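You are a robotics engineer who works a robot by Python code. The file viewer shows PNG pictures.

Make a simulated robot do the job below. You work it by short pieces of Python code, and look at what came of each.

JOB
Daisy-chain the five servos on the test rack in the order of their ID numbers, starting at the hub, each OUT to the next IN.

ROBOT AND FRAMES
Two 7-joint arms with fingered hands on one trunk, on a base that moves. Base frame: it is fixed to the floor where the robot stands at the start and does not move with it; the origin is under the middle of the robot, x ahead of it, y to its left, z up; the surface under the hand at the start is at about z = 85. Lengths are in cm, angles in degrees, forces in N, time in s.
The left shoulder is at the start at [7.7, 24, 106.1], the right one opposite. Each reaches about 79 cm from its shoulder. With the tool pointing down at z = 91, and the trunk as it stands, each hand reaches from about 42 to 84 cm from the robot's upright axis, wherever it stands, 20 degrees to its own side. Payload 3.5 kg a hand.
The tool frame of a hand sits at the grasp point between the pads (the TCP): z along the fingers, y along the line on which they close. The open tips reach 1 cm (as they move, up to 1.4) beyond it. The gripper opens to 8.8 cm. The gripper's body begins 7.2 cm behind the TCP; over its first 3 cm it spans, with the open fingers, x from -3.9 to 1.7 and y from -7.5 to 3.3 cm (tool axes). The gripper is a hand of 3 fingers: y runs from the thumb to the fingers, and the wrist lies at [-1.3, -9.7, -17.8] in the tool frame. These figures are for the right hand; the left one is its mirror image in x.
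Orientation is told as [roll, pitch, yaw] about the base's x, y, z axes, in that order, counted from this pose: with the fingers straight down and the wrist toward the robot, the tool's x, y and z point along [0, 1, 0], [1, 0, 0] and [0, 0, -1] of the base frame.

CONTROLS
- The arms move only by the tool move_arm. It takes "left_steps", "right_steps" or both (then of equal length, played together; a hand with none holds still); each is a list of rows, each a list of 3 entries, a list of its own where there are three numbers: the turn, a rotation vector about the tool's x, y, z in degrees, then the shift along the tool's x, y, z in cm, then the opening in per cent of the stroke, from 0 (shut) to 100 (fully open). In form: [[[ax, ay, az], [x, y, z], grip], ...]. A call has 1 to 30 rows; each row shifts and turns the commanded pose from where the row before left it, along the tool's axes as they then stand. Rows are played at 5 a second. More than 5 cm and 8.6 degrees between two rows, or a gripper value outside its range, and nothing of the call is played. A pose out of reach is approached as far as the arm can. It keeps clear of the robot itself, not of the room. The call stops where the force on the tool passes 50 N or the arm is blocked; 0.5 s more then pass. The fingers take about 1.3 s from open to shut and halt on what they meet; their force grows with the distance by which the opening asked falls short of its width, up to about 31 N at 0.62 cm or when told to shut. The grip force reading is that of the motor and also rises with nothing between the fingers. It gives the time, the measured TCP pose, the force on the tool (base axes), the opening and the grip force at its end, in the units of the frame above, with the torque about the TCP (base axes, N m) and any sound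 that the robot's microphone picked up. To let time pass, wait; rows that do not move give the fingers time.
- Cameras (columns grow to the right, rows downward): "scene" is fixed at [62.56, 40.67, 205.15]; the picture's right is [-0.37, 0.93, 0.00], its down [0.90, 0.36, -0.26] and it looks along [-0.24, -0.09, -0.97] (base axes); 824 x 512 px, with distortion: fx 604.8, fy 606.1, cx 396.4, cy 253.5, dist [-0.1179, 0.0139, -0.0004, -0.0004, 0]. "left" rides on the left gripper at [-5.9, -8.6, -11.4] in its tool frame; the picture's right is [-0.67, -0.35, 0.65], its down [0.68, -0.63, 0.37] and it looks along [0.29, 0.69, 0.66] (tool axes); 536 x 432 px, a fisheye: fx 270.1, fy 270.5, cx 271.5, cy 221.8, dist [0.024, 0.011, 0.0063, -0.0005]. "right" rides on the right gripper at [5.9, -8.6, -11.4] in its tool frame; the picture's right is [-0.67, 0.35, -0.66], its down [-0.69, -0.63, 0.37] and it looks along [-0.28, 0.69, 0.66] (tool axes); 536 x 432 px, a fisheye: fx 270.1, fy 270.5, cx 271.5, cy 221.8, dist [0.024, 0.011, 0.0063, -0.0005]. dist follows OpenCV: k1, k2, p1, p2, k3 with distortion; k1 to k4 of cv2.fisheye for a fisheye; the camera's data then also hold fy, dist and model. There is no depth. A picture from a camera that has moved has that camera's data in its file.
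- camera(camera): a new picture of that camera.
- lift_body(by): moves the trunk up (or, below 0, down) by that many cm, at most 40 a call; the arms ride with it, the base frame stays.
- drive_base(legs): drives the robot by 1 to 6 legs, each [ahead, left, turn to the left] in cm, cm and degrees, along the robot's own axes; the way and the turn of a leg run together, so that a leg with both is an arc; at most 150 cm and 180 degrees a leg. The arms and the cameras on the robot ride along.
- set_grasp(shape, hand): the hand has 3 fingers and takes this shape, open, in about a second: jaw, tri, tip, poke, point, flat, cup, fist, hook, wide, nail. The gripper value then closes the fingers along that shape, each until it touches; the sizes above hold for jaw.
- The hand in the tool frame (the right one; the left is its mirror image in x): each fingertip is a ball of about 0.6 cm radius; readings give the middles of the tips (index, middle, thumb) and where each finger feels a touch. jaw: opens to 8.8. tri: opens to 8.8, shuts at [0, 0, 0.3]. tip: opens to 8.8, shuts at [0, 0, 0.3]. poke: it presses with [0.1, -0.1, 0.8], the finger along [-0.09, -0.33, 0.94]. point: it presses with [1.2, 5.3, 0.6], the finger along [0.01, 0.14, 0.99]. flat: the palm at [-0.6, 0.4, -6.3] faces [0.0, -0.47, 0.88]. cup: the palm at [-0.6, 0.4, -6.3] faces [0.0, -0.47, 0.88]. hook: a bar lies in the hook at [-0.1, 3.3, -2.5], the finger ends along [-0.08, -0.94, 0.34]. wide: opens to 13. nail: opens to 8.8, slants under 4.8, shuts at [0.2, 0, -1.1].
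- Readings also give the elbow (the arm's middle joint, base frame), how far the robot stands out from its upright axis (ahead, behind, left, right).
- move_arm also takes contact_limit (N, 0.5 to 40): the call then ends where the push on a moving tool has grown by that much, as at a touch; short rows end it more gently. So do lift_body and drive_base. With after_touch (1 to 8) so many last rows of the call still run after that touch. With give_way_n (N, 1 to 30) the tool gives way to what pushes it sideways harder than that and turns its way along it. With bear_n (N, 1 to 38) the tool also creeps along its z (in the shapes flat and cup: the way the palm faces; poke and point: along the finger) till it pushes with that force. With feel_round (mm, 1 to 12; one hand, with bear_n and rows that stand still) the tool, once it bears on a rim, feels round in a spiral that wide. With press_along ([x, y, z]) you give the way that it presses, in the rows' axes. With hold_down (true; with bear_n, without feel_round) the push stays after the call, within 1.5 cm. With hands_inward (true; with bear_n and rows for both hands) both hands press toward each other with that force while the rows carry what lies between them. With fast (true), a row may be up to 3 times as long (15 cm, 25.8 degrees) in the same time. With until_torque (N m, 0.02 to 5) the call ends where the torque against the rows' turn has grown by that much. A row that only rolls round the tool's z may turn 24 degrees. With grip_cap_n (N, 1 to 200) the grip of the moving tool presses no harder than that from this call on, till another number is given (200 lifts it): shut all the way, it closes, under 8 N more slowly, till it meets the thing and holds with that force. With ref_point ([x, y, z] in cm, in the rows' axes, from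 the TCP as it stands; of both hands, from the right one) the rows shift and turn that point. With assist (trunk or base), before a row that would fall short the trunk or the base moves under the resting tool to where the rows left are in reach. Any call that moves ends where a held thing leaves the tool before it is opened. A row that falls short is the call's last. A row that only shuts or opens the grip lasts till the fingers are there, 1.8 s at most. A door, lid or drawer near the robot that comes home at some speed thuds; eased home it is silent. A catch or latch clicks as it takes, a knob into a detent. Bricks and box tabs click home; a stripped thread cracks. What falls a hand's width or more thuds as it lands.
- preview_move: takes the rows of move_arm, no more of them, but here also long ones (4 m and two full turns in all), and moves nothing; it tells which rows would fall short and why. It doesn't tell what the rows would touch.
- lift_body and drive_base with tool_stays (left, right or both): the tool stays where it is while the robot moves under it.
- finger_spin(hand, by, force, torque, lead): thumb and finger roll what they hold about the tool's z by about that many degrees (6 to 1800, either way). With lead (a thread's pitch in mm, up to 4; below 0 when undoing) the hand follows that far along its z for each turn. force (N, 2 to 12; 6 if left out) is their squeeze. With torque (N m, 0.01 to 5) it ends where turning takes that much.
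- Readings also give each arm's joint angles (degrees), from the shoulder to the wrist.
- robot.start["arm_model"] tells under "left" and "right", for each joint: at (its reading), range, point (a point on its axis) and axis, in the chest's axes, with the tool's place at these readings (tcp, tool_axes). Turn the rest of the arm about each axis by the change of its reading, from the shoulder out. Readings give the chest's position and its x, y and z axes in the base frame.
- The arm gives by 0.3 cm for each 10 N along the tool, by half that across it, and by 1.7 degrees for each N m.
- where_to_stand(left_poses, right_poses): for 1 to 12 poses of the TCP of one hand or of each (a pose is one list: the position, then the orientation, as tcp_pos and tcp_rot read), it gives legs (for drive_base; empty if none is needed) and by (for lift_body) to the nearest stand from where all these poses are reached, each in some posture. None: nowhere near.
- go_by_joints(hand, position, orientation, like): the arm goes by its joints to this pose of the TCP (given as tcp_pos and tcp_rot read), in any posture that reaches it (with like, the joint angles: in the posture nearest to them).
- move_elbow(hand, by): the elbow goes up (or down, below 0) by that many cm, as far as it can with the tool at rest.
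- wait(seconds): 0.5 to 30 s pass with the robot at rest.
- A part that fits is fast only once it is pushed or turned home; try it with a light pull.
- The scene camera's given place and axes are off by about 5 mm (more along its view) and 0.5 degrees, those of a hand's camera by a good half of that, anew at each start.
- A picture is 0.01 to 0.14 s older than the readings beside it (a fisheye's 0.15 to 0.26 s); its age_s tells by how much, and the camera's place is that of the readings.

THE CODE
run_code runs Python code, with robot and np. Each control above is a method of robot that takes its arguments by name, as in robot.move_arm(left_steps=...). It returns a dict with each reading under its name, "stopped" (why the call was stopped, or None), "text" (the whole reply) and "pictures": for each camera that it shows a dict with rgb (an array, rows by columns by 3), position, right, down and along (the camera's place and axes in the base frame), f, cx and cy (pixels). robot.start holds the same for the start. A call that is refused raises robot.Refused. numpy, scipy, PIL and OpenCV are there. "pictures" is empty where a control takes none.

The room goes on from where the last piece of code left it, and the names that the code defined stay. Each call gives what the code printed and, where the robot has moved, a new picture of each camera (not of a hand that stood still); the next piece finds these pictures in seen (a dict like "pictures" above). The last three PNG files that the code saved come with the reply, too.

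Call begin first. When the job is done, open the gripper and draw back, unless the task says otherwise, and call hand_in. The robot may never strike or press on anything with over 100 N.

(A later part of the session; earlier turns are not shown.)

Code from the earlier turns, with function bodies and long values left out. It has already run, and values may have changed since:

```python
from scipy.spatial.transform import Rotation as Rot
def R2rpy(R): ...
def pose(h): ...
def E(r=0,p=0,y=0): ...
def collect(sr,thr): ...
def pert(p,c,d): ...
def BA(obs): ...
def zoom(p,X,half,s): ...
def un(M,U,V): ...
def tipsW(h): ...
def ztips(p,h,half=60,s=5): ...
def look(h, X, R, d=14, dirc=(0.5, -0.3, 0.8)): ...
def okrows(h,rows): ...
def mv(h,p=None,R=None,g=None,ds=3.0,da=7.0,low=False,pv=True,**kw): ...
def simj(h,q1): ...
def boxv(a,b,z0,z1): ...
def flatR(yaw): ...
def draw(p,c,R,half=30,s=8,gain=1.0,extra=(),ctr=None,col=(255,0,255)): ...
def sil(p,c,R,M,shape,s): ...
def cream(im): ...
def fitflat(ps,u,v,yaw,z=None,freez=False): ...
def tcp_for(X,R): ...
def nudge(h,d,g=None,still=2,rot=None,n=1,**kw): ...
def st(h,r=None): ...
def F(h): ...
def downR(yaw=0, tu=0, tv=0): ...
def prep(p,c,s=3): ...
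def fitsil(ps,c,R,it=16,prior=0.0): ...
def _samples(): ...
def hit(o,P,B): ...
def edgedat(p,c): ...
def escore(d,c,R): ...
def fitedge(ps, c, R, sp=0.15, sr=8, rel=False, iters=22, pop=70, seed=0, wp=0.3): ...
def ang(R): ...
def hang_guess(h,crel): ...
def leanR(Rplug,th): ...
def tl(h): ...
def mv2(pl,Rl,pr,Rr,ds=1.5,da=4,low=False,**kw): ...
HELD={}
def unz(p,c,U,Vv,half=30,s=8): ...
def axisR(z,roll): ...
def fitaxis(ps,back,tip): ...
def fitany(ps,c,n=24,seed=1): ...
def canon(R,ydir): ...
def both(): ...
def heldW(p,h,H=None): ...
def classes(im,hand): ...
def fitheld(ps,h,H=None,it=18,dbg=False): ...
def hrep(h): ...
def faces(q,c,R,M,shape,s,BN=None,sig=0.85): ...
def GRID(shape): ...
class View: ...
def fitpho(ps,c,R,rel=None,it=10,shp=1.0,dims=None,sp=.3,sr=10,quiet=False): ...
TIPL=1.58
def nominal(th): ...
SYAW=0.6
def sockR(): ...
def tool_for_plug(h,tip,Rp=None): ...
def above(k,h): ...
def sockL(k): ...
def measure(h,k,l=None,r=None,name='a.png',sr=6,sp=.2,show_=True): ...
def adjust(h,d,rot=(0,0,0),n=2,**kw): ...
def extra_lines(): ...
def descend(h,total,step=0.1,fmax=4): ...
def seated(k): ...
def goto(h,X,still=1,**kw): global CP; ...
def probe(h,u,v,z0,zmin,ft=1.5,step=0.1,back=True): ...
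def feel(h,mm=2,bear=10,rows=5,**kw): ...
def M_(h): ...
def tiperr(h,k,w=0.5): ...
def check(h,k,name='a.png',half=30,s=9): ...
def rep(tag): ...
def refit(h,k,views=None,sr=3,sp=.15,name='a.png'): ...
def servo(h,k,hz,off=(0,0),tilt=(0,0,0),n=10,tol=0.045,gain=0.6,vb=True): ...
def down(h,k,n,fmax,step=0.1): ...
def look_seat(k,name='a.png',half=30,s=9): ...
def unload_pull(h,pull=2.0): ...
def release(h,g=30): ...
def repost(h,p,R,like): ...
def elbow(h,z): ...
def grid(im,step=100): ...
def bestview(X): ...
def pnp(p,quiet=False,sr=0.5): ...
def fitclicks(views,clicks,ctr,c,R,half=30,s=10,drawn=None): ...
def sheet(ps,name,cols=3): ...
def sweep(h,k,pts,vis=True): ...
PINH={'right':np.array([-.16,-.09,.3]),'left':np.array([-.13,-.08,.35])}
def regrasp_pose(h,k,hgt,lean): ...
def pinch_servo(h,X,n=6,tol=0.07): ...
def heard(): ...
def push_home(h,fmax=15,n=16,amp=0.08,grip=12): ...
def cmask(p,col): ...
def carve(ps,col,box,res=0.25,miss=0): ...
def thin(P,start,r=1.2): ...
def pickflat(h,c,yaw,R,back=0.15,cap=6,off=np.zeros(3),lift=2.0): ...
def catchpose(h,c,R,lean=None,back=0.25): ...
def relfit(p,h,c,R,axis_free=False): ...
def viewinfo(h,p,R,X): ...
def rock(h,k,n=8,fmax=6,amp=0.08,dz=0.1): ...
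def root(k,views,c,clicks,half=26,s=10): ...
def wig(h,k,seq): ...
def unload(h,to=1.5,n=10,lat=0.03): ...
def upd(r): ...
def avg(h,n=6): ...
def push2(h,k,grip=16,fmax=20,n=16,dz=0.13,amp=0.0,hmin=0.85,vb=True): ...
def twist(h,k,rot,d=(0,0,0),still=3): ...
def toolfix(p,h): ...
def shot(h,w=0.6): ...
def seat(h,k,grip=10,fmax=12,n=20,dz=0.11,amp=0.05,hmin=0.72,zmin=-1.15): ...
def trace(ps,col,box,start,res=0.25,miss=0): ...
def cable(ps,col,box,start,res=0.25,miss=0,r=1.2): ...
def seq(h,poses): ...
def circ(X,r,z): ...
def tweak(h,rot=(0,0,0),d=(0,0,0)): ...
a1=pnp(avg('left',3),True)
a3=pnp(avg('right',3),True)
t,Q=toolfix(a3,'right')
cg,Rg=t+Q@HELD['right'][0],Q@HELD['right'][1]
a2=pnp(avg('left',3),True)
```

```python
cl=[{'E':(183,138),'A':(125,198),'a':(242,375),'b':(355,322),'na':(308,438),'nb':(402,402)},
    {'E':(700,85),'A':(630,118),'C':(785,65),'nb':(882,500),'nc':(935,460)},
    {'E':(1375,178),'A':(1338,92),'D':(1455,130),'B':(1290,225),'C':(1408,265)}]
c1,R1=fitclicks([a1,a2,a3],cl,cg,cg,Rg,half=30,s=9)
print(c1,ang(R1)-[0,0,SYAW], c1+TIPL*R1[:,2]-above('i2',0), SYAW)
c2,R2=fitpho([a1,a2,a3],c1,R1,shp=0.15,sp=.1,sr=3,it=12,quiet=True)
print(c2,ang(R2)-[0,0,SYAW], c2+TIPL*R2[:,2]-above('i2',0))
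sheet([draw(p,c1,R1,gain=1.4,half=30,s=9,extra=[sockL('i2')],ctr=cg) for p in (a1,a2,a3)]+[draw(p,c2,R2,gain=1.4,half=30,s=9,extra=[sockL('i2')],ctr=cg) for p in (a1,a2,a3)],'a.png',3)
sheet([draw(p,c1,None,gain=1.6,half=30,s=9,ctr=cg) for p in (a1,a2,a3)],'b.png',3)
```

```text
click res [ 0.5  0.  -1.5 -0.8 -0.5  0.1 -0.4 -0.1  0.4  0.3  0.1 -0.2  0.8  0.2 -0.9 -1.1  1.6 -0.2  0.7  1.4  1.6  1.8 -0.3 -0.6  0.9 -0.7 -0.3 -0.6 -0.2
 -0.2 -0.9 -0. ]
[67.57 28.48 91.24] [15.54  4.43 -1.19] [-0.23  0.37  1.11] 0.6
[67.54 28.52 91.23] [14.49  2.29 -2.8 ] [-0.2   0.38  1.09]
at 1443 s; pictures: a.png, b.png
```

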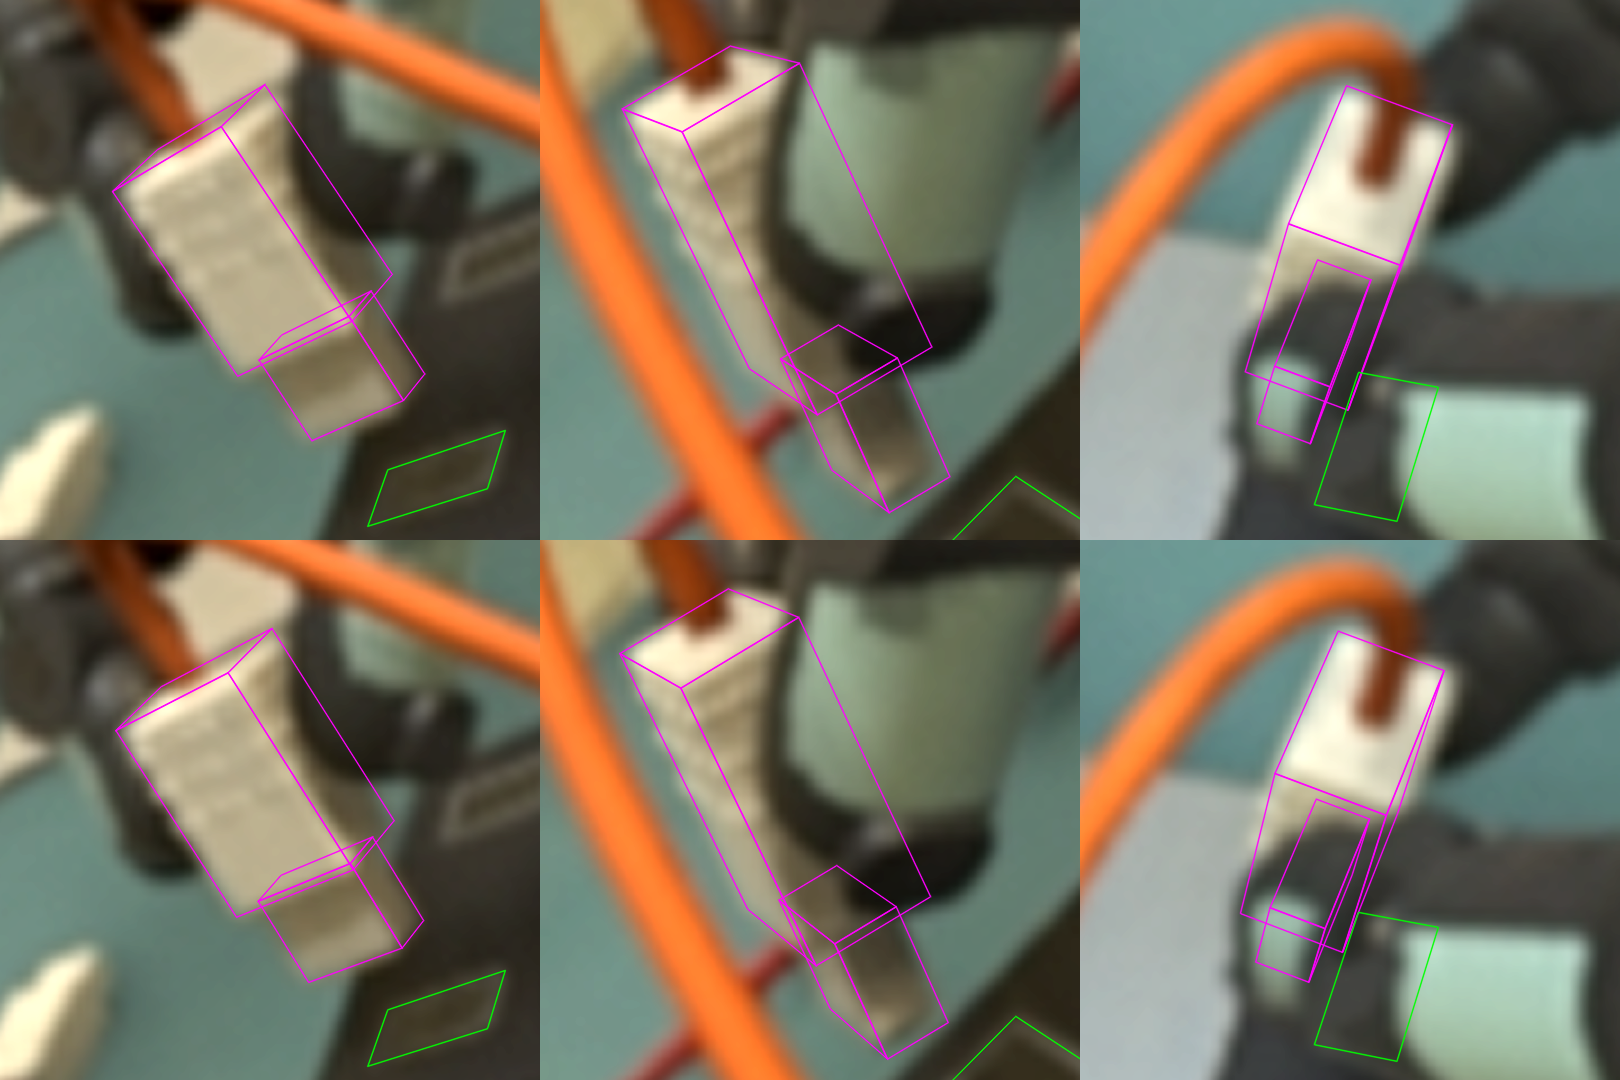

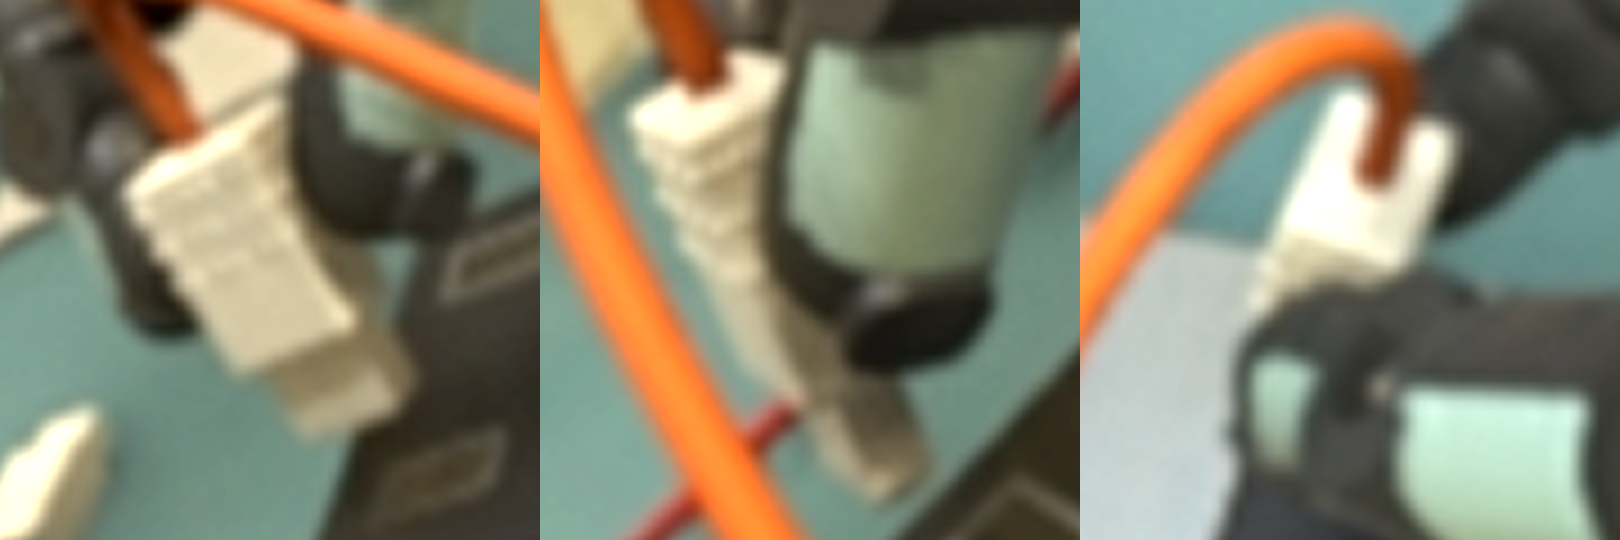

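```python
cm=(c1+c2)/2; Rm=Rot.from_matrix([R1,R2]).mean().as_matrix()
t,Q=toolfix(a3,'right'); HELD['right']=(Q.T@(cm-t),Q.T@Rm); hrep('right')
print('pinch in plug frame',Rm.T@(t+Q@PINH['right']-cm))
p_,Q_=tool_for_plug('right',above('i2',0.7)); print(p_,R2rpy(Q_))
e,a,q,_=tiperr('right','i2'); print(e,a)
adjust('right',[0.1,-0.2,0],-a*0.5,n=2,still=1)
e,a,q,_=tiperr('right','i2'); print(e,a)
adjust('right',[0,0,0],-a,n=2,still=1)
servo('right','i2',0.55,gain=.8)
refit('right','i2')
```

```text
right c [ 0.23 -0.13  0.65] nose [-0.52 -0.04  0.85] wide [0.05 1.   0.07] tip [-0.59 -0.19  1.99] tool rpy for plug down [31.65 -2.25 -4.49]
pinch in plug frame [-0.47 -0.   -0.1 ]
[67.76 28.   91.33] [31.65 -2.25 -3.89]
[-0.21  0.34  1.09] [15.05  3.28 -2.4 ]
[-0.1   0.19  1.12] [ 7.88  1.43 -0.9 ]
err [-0.07  0.23  1.06] ang [-0.05  0.22  0.12] F [-0.15  0.4   0.5 ]
err [-0.08  0.07  0.63] ang [-0.05  0.16  0.09] F [-0.13 -0.05 -0.1 ]
err [-0.04  0.03  0.6 ] ang [-0.14  0.2   0.1 ] F [-0.45 -0.02 -1.3 ]
right c [ 0.22 -0.08  0.69] nose [-0.5  -0.01  0.87] wide [0.02 1.   0.02] tip [-0.57 -0.09  2.05] tool rpy for plug down [29.9  -0.52 -1.57]
tip [0.06 0.08 0.56] [ 1.54 -1.59 -2.79]
at 1449 s; pictures: scene, right, a.png
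```

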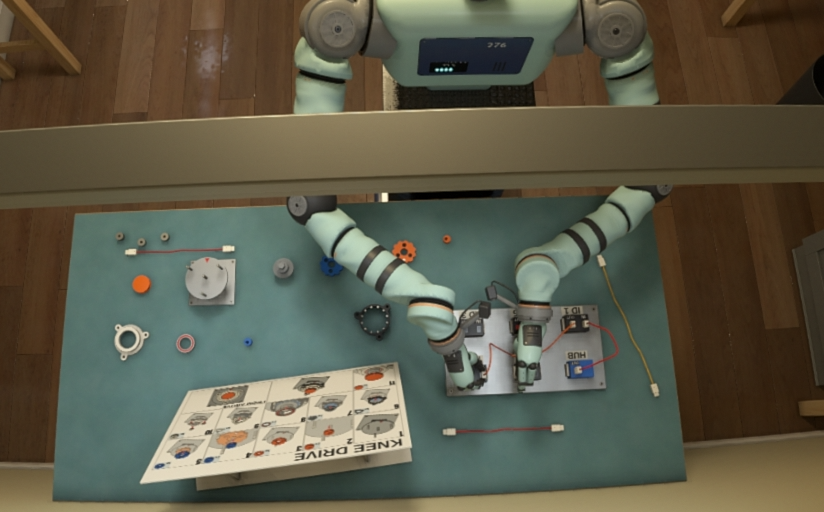

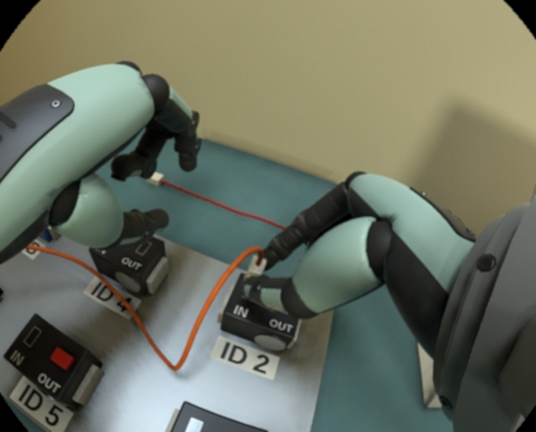

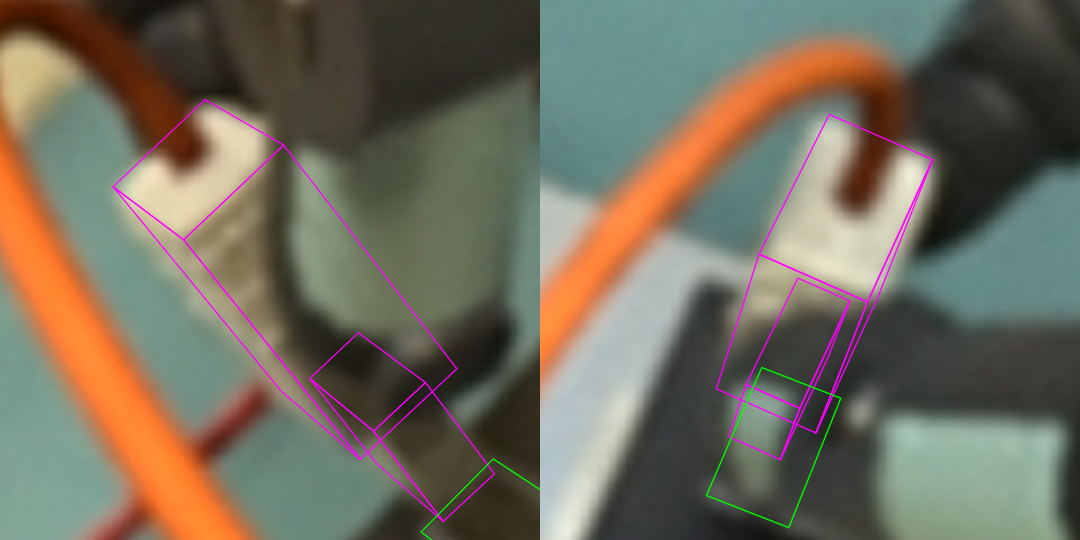

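```python
t,Q=toolfix(a3,'right'); HELD['right']=(Q.T@(cm-t),Q.T@Rm)
servo('right','i2',0.15,off=(0,-0.02),gain=.8)
def nose_view(h,k,name='a.png',half=26,s=12,gain=2.0):
    o='right' if h=='left' else 'left'
    e,a,q,(c,R)=tiperr(h,k); l=pnp(shot(o,0),True); ctr=above(k,0.3)
    sheet([draw(l,c,R,gain=gain,half=half,s=s,extra=[sockL(k)],ctr=ctr),draw(l,c,None,gain=gain,half=half,s=s,ctr=ctr),draw(q,c,R,gain=1.3,half=half,s=s,extra=[sockL(k)])],name,3)
    print('tip',e,a); return l,q
l,q=nose_view('right','i2')
```

```text
err [-0.03  0.03  0.59] ang [-0.14  0.21  0.1 ] F [-0.01  0.98  0.4 ]
err [ 0.01 -0.03  0.28] ang [-0.11  0.2   0.08] F [0.22 0.01 0.3 ]
tip [ 0.02 -0.03  0.28] [-0.12  0.2   0.08]
at 1452 s; pictures: scene, right, a.png
```

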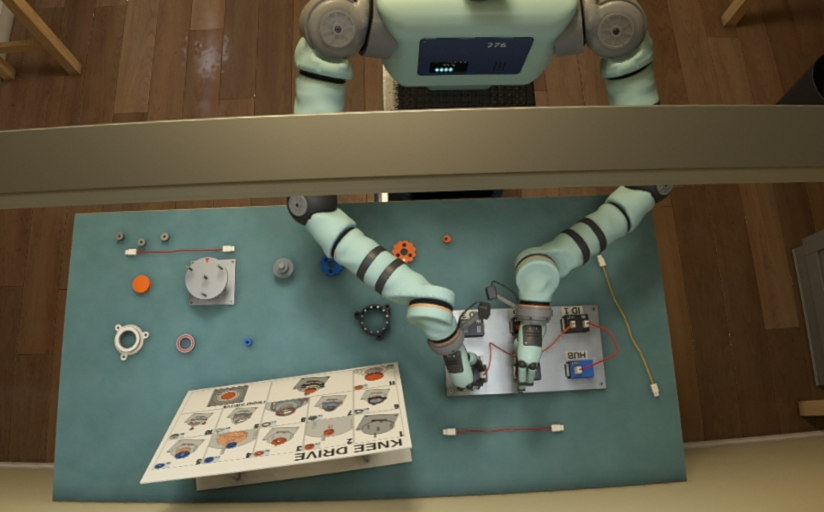

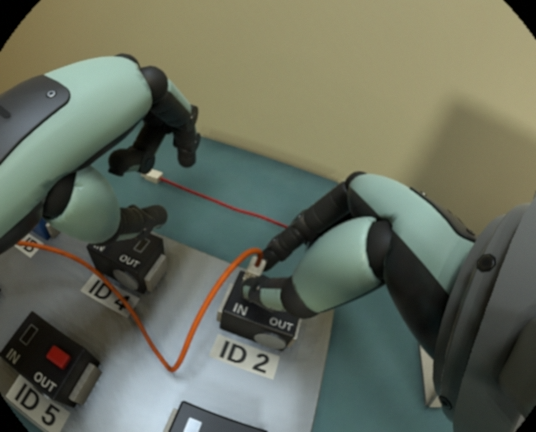

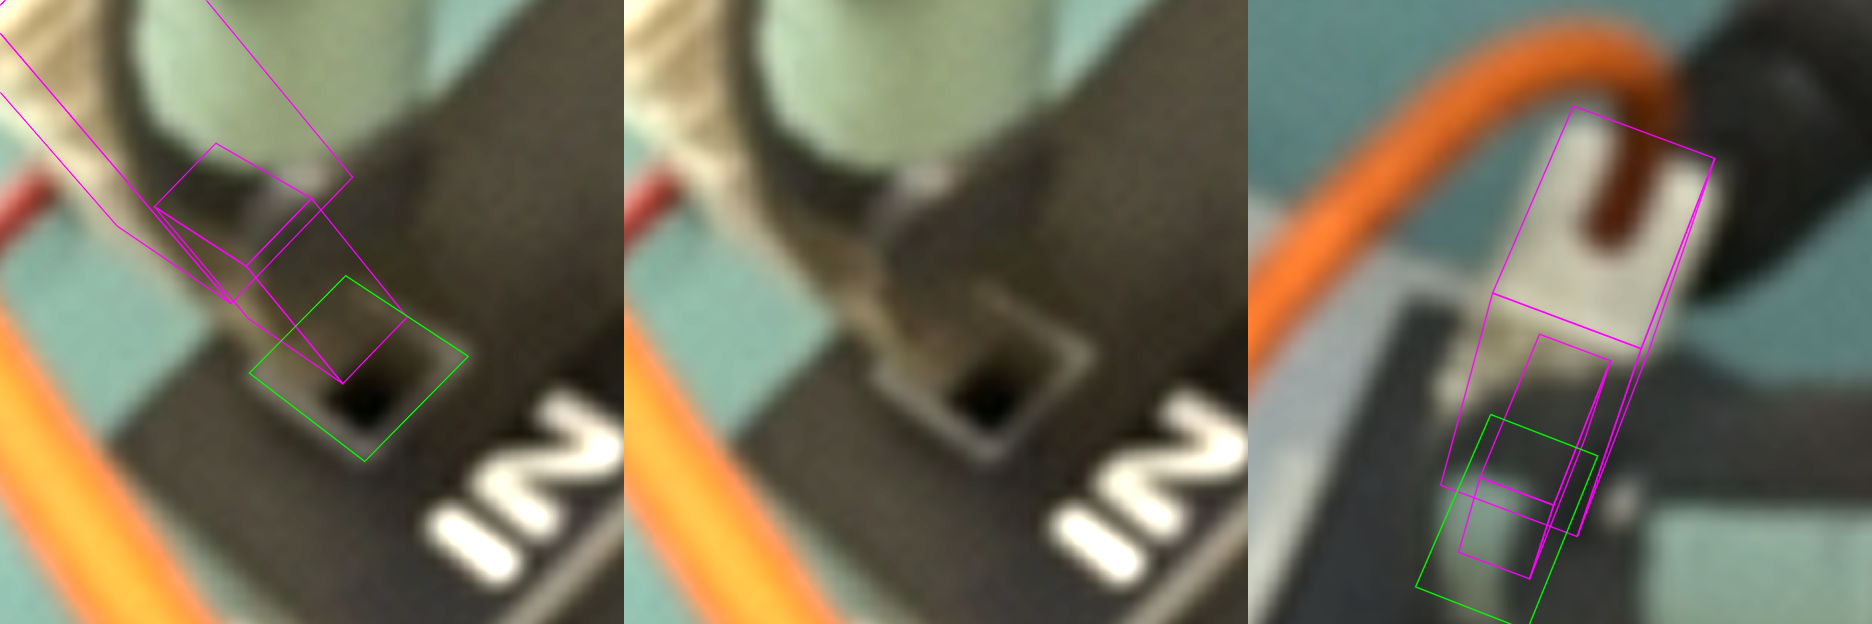

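```python
tweak('right',rot=(2.5,0,0),d=(0,0.0,0))
servo('right','i2',0.12,off=(0,-0.02),gain=.8)
down('right','i2',5,1.6)
l,q=nose_view('right','i2')
```

```text
err [0.02 0.04 0.28] ang [2.37 0.19 0.08] F [ 0.46 -0.2   0.4 ]
err [-0.   -0.01  0.11] ang [ 0.06 -0.13  0.11] F [-0.48 -1.1  -0.8 ]
tip [0.01 0.01 0.05] F [ 0.29 -0.19  0.68] []
tip [ 0.02  0.01 -0.07] F [-0.09 -0.48  1.45] []
tip [ 0.02 -0.07 -0.09] F [-0.07 -0.49  1.86] []
tip [ 0.03 -0.07 -0.08] [ 0.04 -0.17  0.08]
at 1457 s; pictures: scene, right, a.png
```

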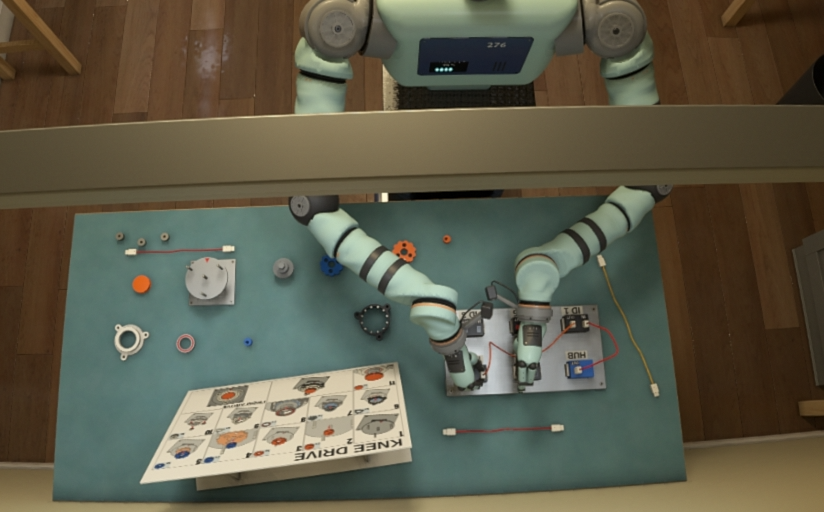

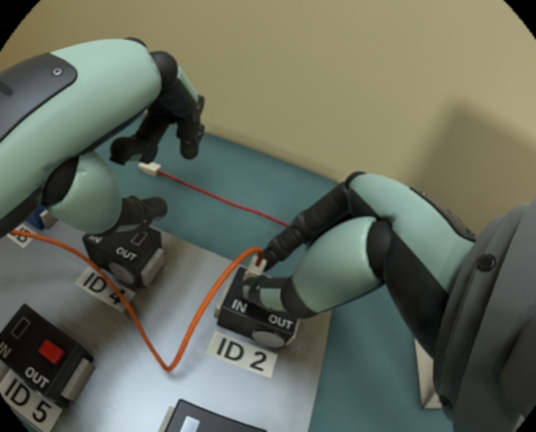

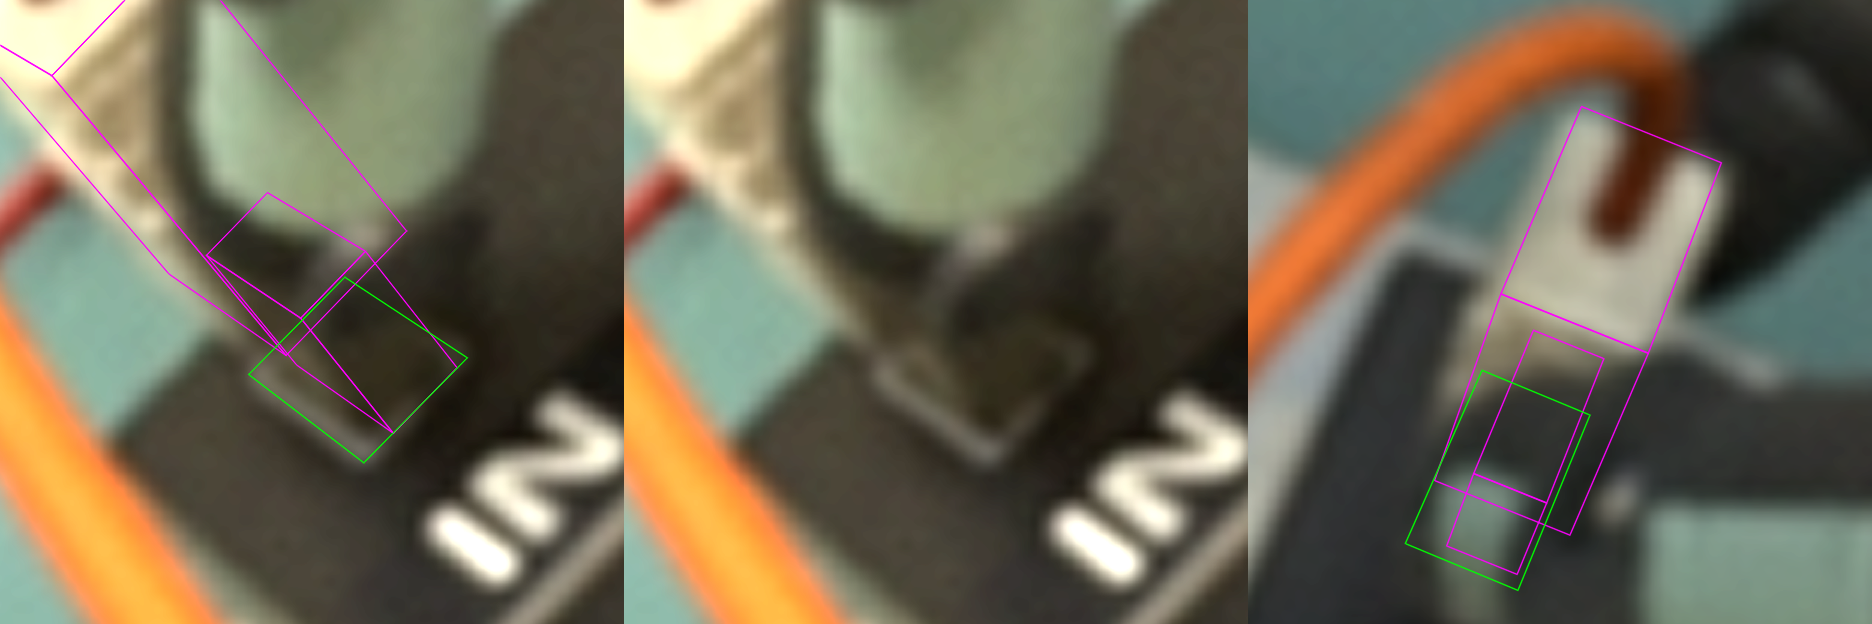

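```python
lf=l
mv('left',[70,36.5,95],E(0,-38,-45))
ls=pnp(shot('left',0.8),True)
e,a,q,(c,R)=tiperr('right','i2',0); ctr=above('i2',0.3)
def gam(im,g=0.5): return (255*(im/255.)**g).astype(np.uint8)
sheet([draw(ls,c,R,gain=1.6,half=22,s=12,extra=[sockL('i2')],ctr=ctr),gam(draw(ls,c,None,gain=1.4,half=22,s=12,ctr=ctr),.6),gam(draw(lf,c,None,gain=2.5,half=22,s=12,ctr=ctr),.7)],'a.png',3)
print(e,F('right'))
```

```text
[ 0.03 -0.04 -0.09] [-0.3  -0.19  0.9 ]
at 1460 s; pictures: scene, left, a.png
```

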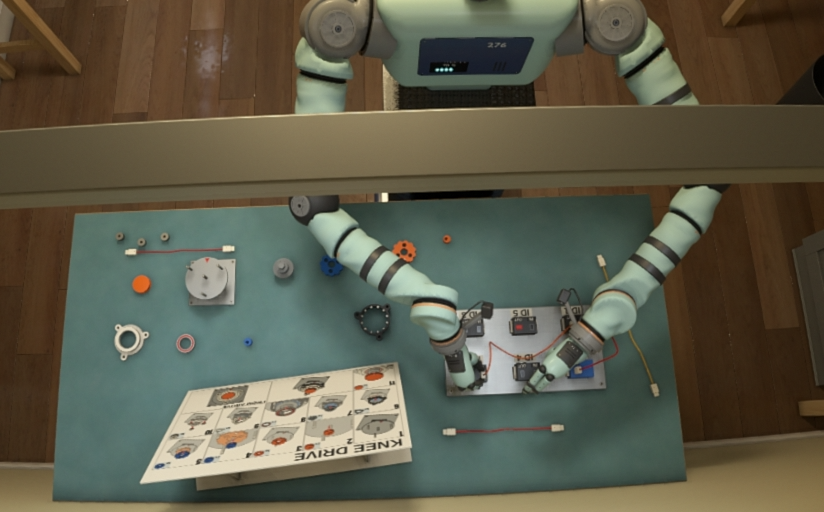

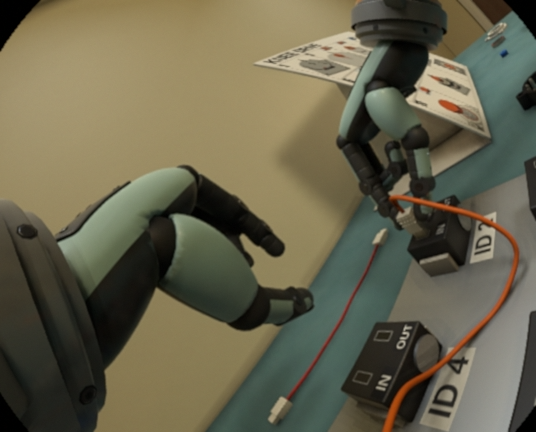

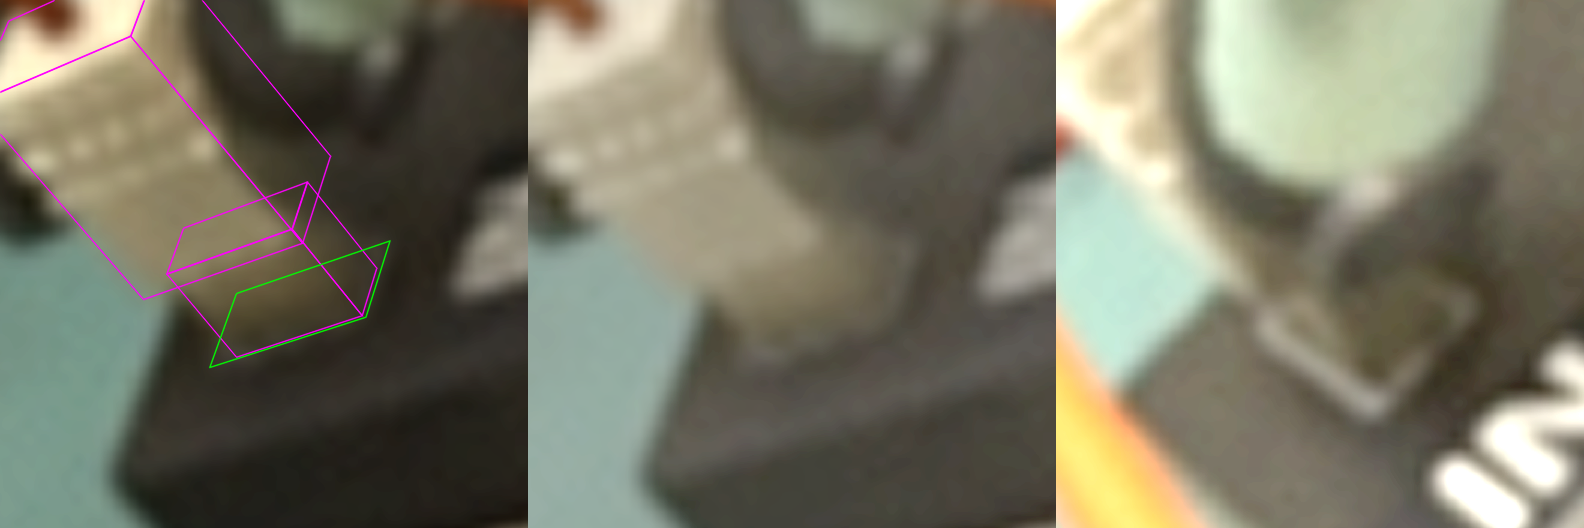

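```python
wig('right','i2',[((-0.1,0,0.0),(0,0,0)),((-0.03,0,-0.08),(0,0,0)),((0,0,-0.08),(0,0,0)),((0,0,-0.08),(0,0,0))])
l,q=nose_view('right','i2',gain=1.8)
```

```text
(-0.1, 0, 0.0) (0, 0, 0) tip [-0.1   0.03 -0.12] [ 0.1 -0.1  0.1] F [-0.07 -0.3   1.9 ] []
(-0.03, 0, -0.08) (0, 0, 0) tip [-0.15  0.02 -0.16] [ 0.1 -0.2  0.1] F [ 0.41 -0.24  1.82] []
(0, 0, -0.08) (0, 0, 0) tip [-0.13 -0.04 -0.21] [ 0.1 -0.1  0.1] F [ 0.04 -0.75  3.45] []
(0, 0, -0.08) (0, 0, 0) tip [-0.12 -0.02 -0.23] [ 0.1 -0.1  0.1] F [-0.27 -0.61  3.96] []
tip [-0.12 -0.02 -0.23] [ 0.11 -0.12  0.1 ]
at 1465 s; pictures: scene, a.png
```

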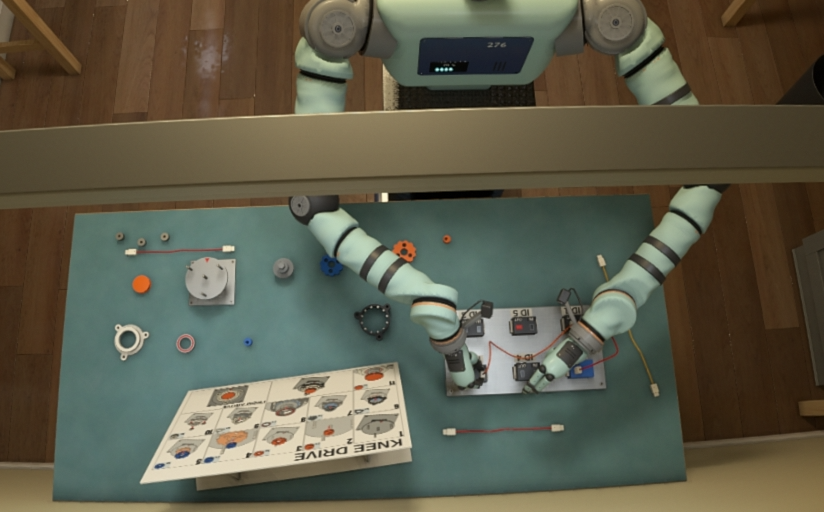

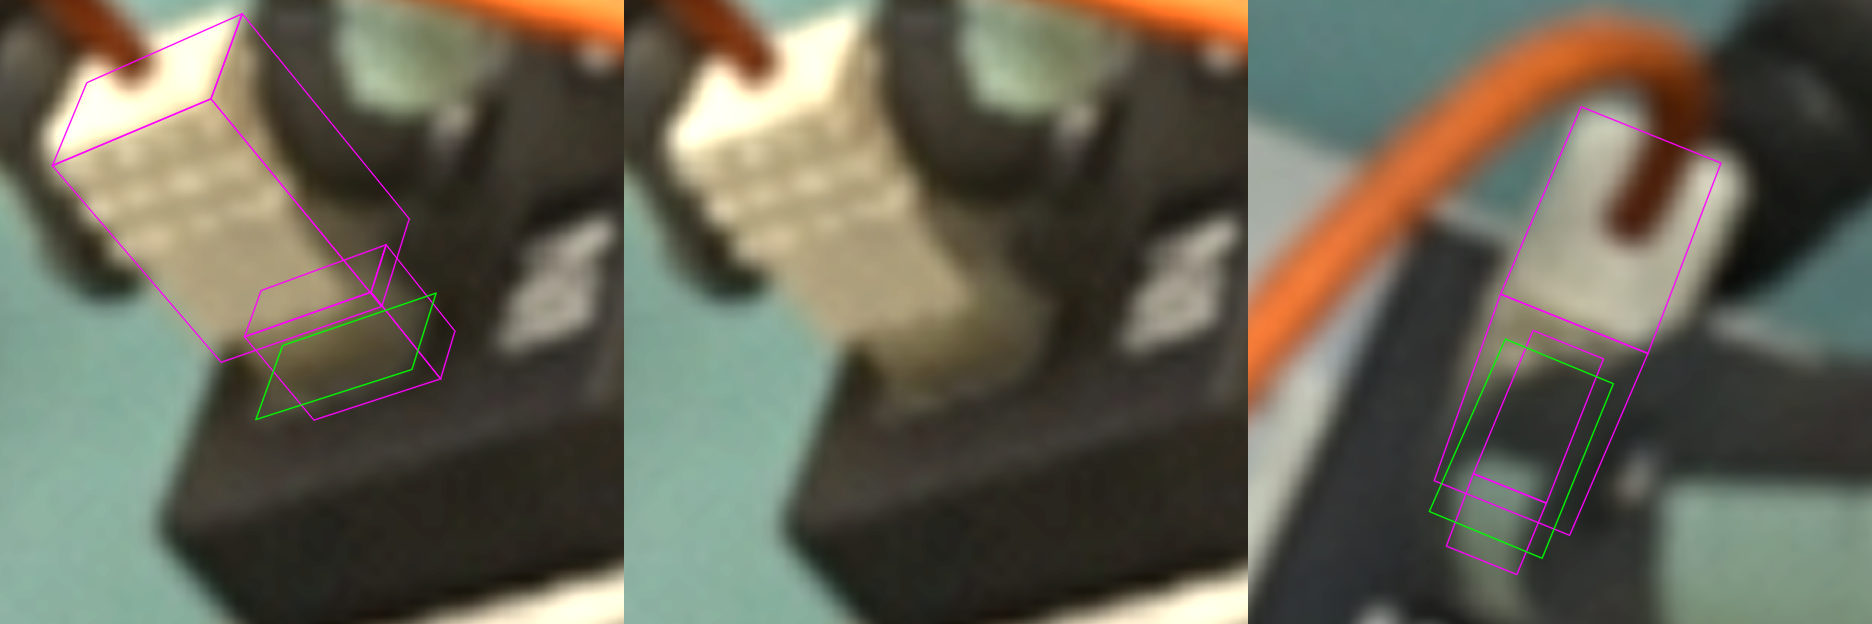

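```python
nudge('right',[0,0,0.14],still=4); print(F('right'))
b1=pnp(avg('left',4),True)
mv('left',[69,35,93.5],E(0,-40,-5))
upd(robot.wait(seconds=0.8))
b2=pnp(avg('left',4),True)
b3=pnp(avg('right',4),True)
t,Q=toolfix(b3,'right'); cg,Rg=t+Q@HELD['right'][0],Q@HELD['right'][1]
print(cg+TIPL*Rg[:,2]-above('i2',0),ang(Rg))
ctr=cg-[0,0,0.4]
sheet([gam(draw(p,cg,Rg,gain=1.3,half=hf,s=600//(2*hf),extra=[sockL('i2')],ctr=ctr),.7) for p,hf in ((b1,25),(b2,30),(b3,25))]+[gam(draw(p,cg,None,gain=1.3,half=hf,s=600//(2*hf),ctr=ctr),.6) for p,hf in ((b1,25),(b2,30),(b3,25))],'a.png',3)
```

```text
[-0.48 -0.52  2.59]
[-0.1  -0.01 -0.22] [ 0.09 -0.11  0.69]
at 1470 s; pictures: scene, left, a.png
```

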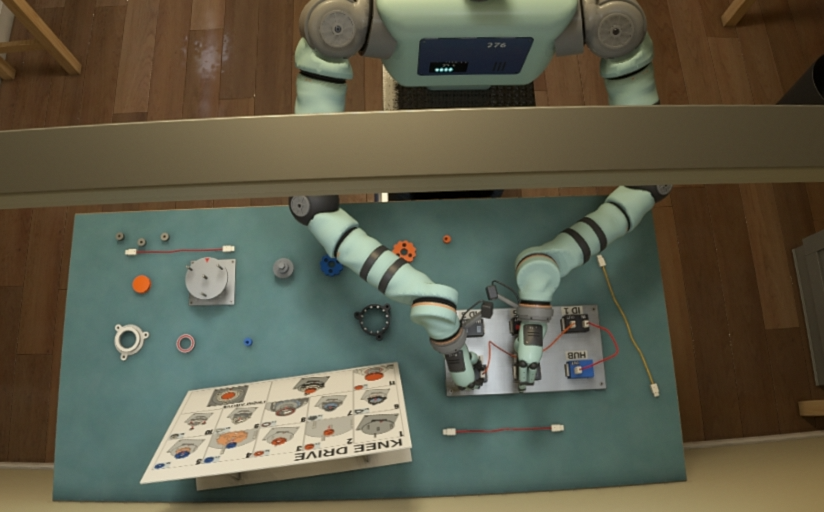

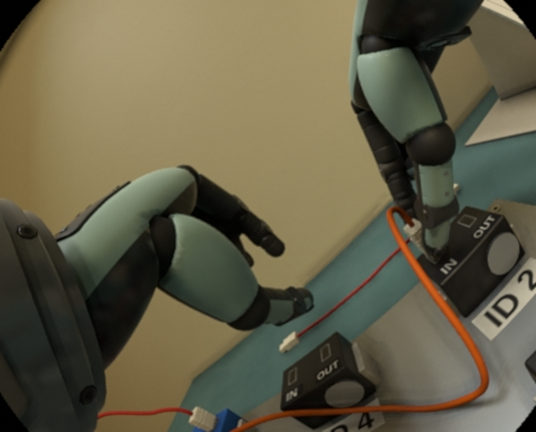

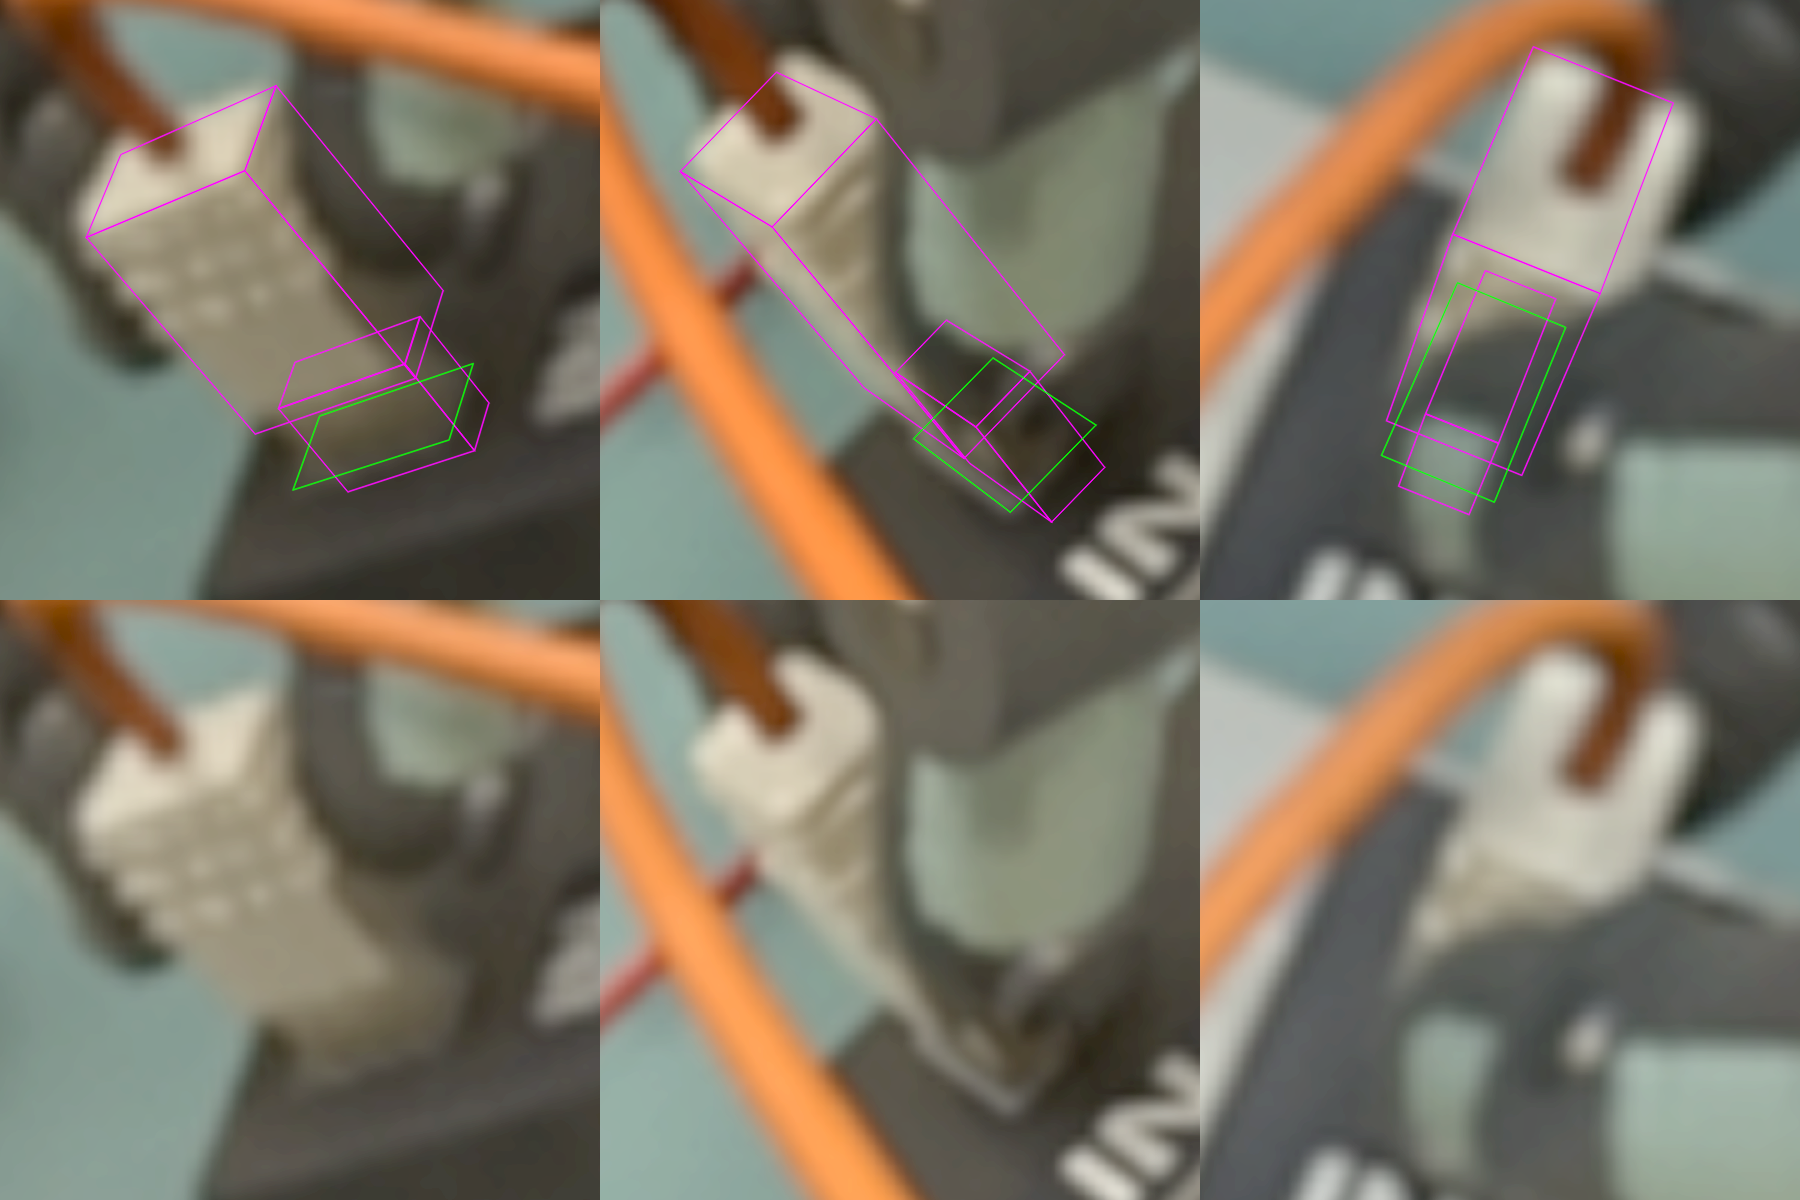

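```python
wig('right','i2',[((0,0.0,0.1),(0,0,0)),((0,0.08,0.03),(0,0,0)),((0,0.06,0),(0,0,0)),((0.0,0.0,-0.08),(0,0,0)),((0.03,0.0,-0.08),(0,0,0))])
def two(h,k,name='a.png',half=28,n=3):
    o='right' if h=='left' else 'left'
    l=pnp(avg(o,n),True); q=pnp(avg(h,n),True); t,Q=toolfix(q,h); c,R=t+Q@HELD[h][0],Q@HELD[h][1]; ctr=above(k,0.9); s=600//(2*half)
    sheet([gam(draw(l,c,R,gain=1.3,half=half,s=s,extra=[sockL(k)],ctr=ctr),.7),gam(draw(l,c,None,gain=1.3,half=half,s=s,ctr=ctr),.6),gam(draw(q,c,R,gain=1.2,half=half,s=s,extra=[sockL(k)],ctr=ctr),.8)],name,3)
    print('tip',c+TIPL*R[:,2]-above(k,0),ang(R)-[0,0,SYAW],'F',F(h)); return l,q
l,q=two('right','i2')
```

```text
(0, 0.0, 0.1) (0, 0, 0) tip [-0.08  0.   -0.18] [ 0.1 -0.1  0.1] F [-0.07 -0.51  0.5 ] []
(0, 0.08, 0.03) (0, 0, 0) tip [-0.08  0.   -0.17] [ 0.1 -0.1  0.1] F [-0.11 -0.46  0.55] []
(0, 0.06, 0) (0, 0, 0) tip [-0.05  0.14 -0.13] [ 0.  -0.1  0.1] F [-0.37 -0.33  0.93] []
(0.0, 0.0, -0.08) (0, 0, 0) tip [-0.09  0.16 -0.21] [ 0.1 -0.1  0.1] F [ 0.36 -0.56  1.88] []
(0.03, 0.0, -0.08) (0, 0, 0) tip [-0.08  0.17 -0.21] [ 0.1 -0.1  0.1] F [ 0.01 -0.52  1.62] []
tip [-0.08  0.17 -0.22] [ 0.09 -0.13  0.1 ] F [-0.01  0.22  2.5 ]
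at 1477 s; pictures: scene, a.png
```

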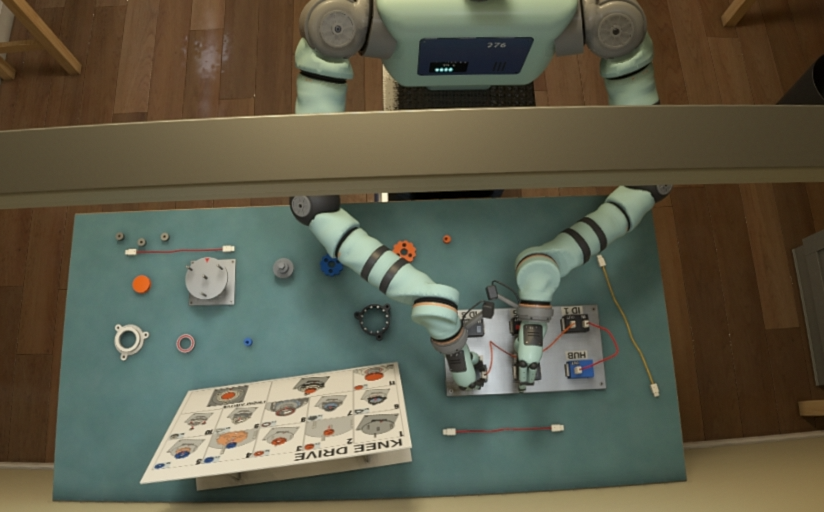

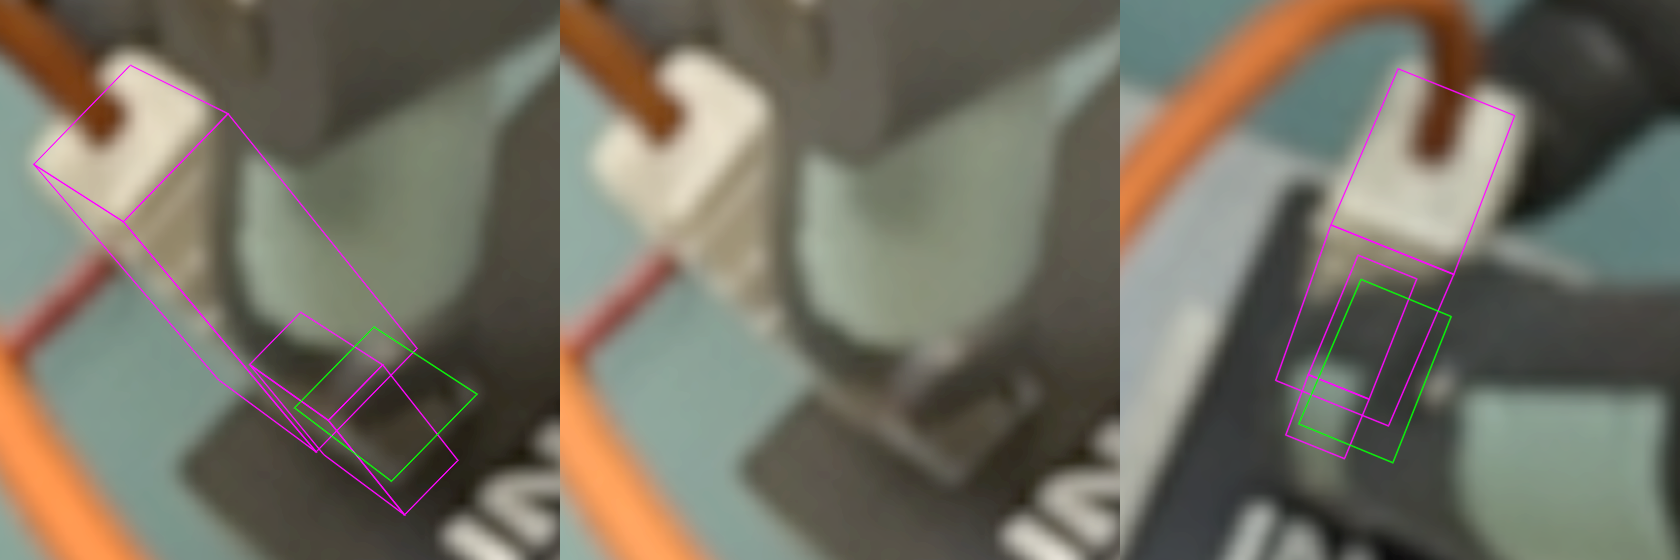

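```python
nudge('right',[0,-0.1,1.2],still=3,n=2); print(F('right'))
a2=pnp(avg('left',3),True)
mv('left',[70,36.5,95],E(0,-38,-45))
upd(robot.wait(seconds=0.8))
a1=pnp(avg('left',3),True)
a3=pnp(avg('right',3),True)
t,Q=toolfix(a3,'right'); cg,Rg=t+Q@HELD['right'][0],Q@HELD['right'][1]
print(cg+TIPL*Rg[:,2]-above('i2',0),ang(Rg))
c2,R2=fitpho([a1,a2,a3],cg,Rg,shp=0.15,sp=.15,sr=4,it=14,quiet=True)
print(c2,ang(R2)-[0,0,SYAW], c2+TIPL*R2[:,2]-above('i2',0))
sheet([gam(draw(p,c2,R2,gain=1.2,half=30,s=10,extra=[sockL('i2')],ctr=cg),.8) for p in (a1,a2,a3)]+[gam(draw(p,cg,None,gain=1.3,half=30,s=10,ctr=cg),.7) for p in (a1,a2,a3)],'a.png',3)
```

```text
[ 0.1   0.08 -0.12]
[0.03 0.07 0.91] [ 0.03 -0.15  0.7 ]
[67.81 28.54 91.1 ] [-2.13 -2.57 -3.51] [ 0.19 -0.06  0.91]
at 1483 s; pictures: scene, right, left, a.png
```

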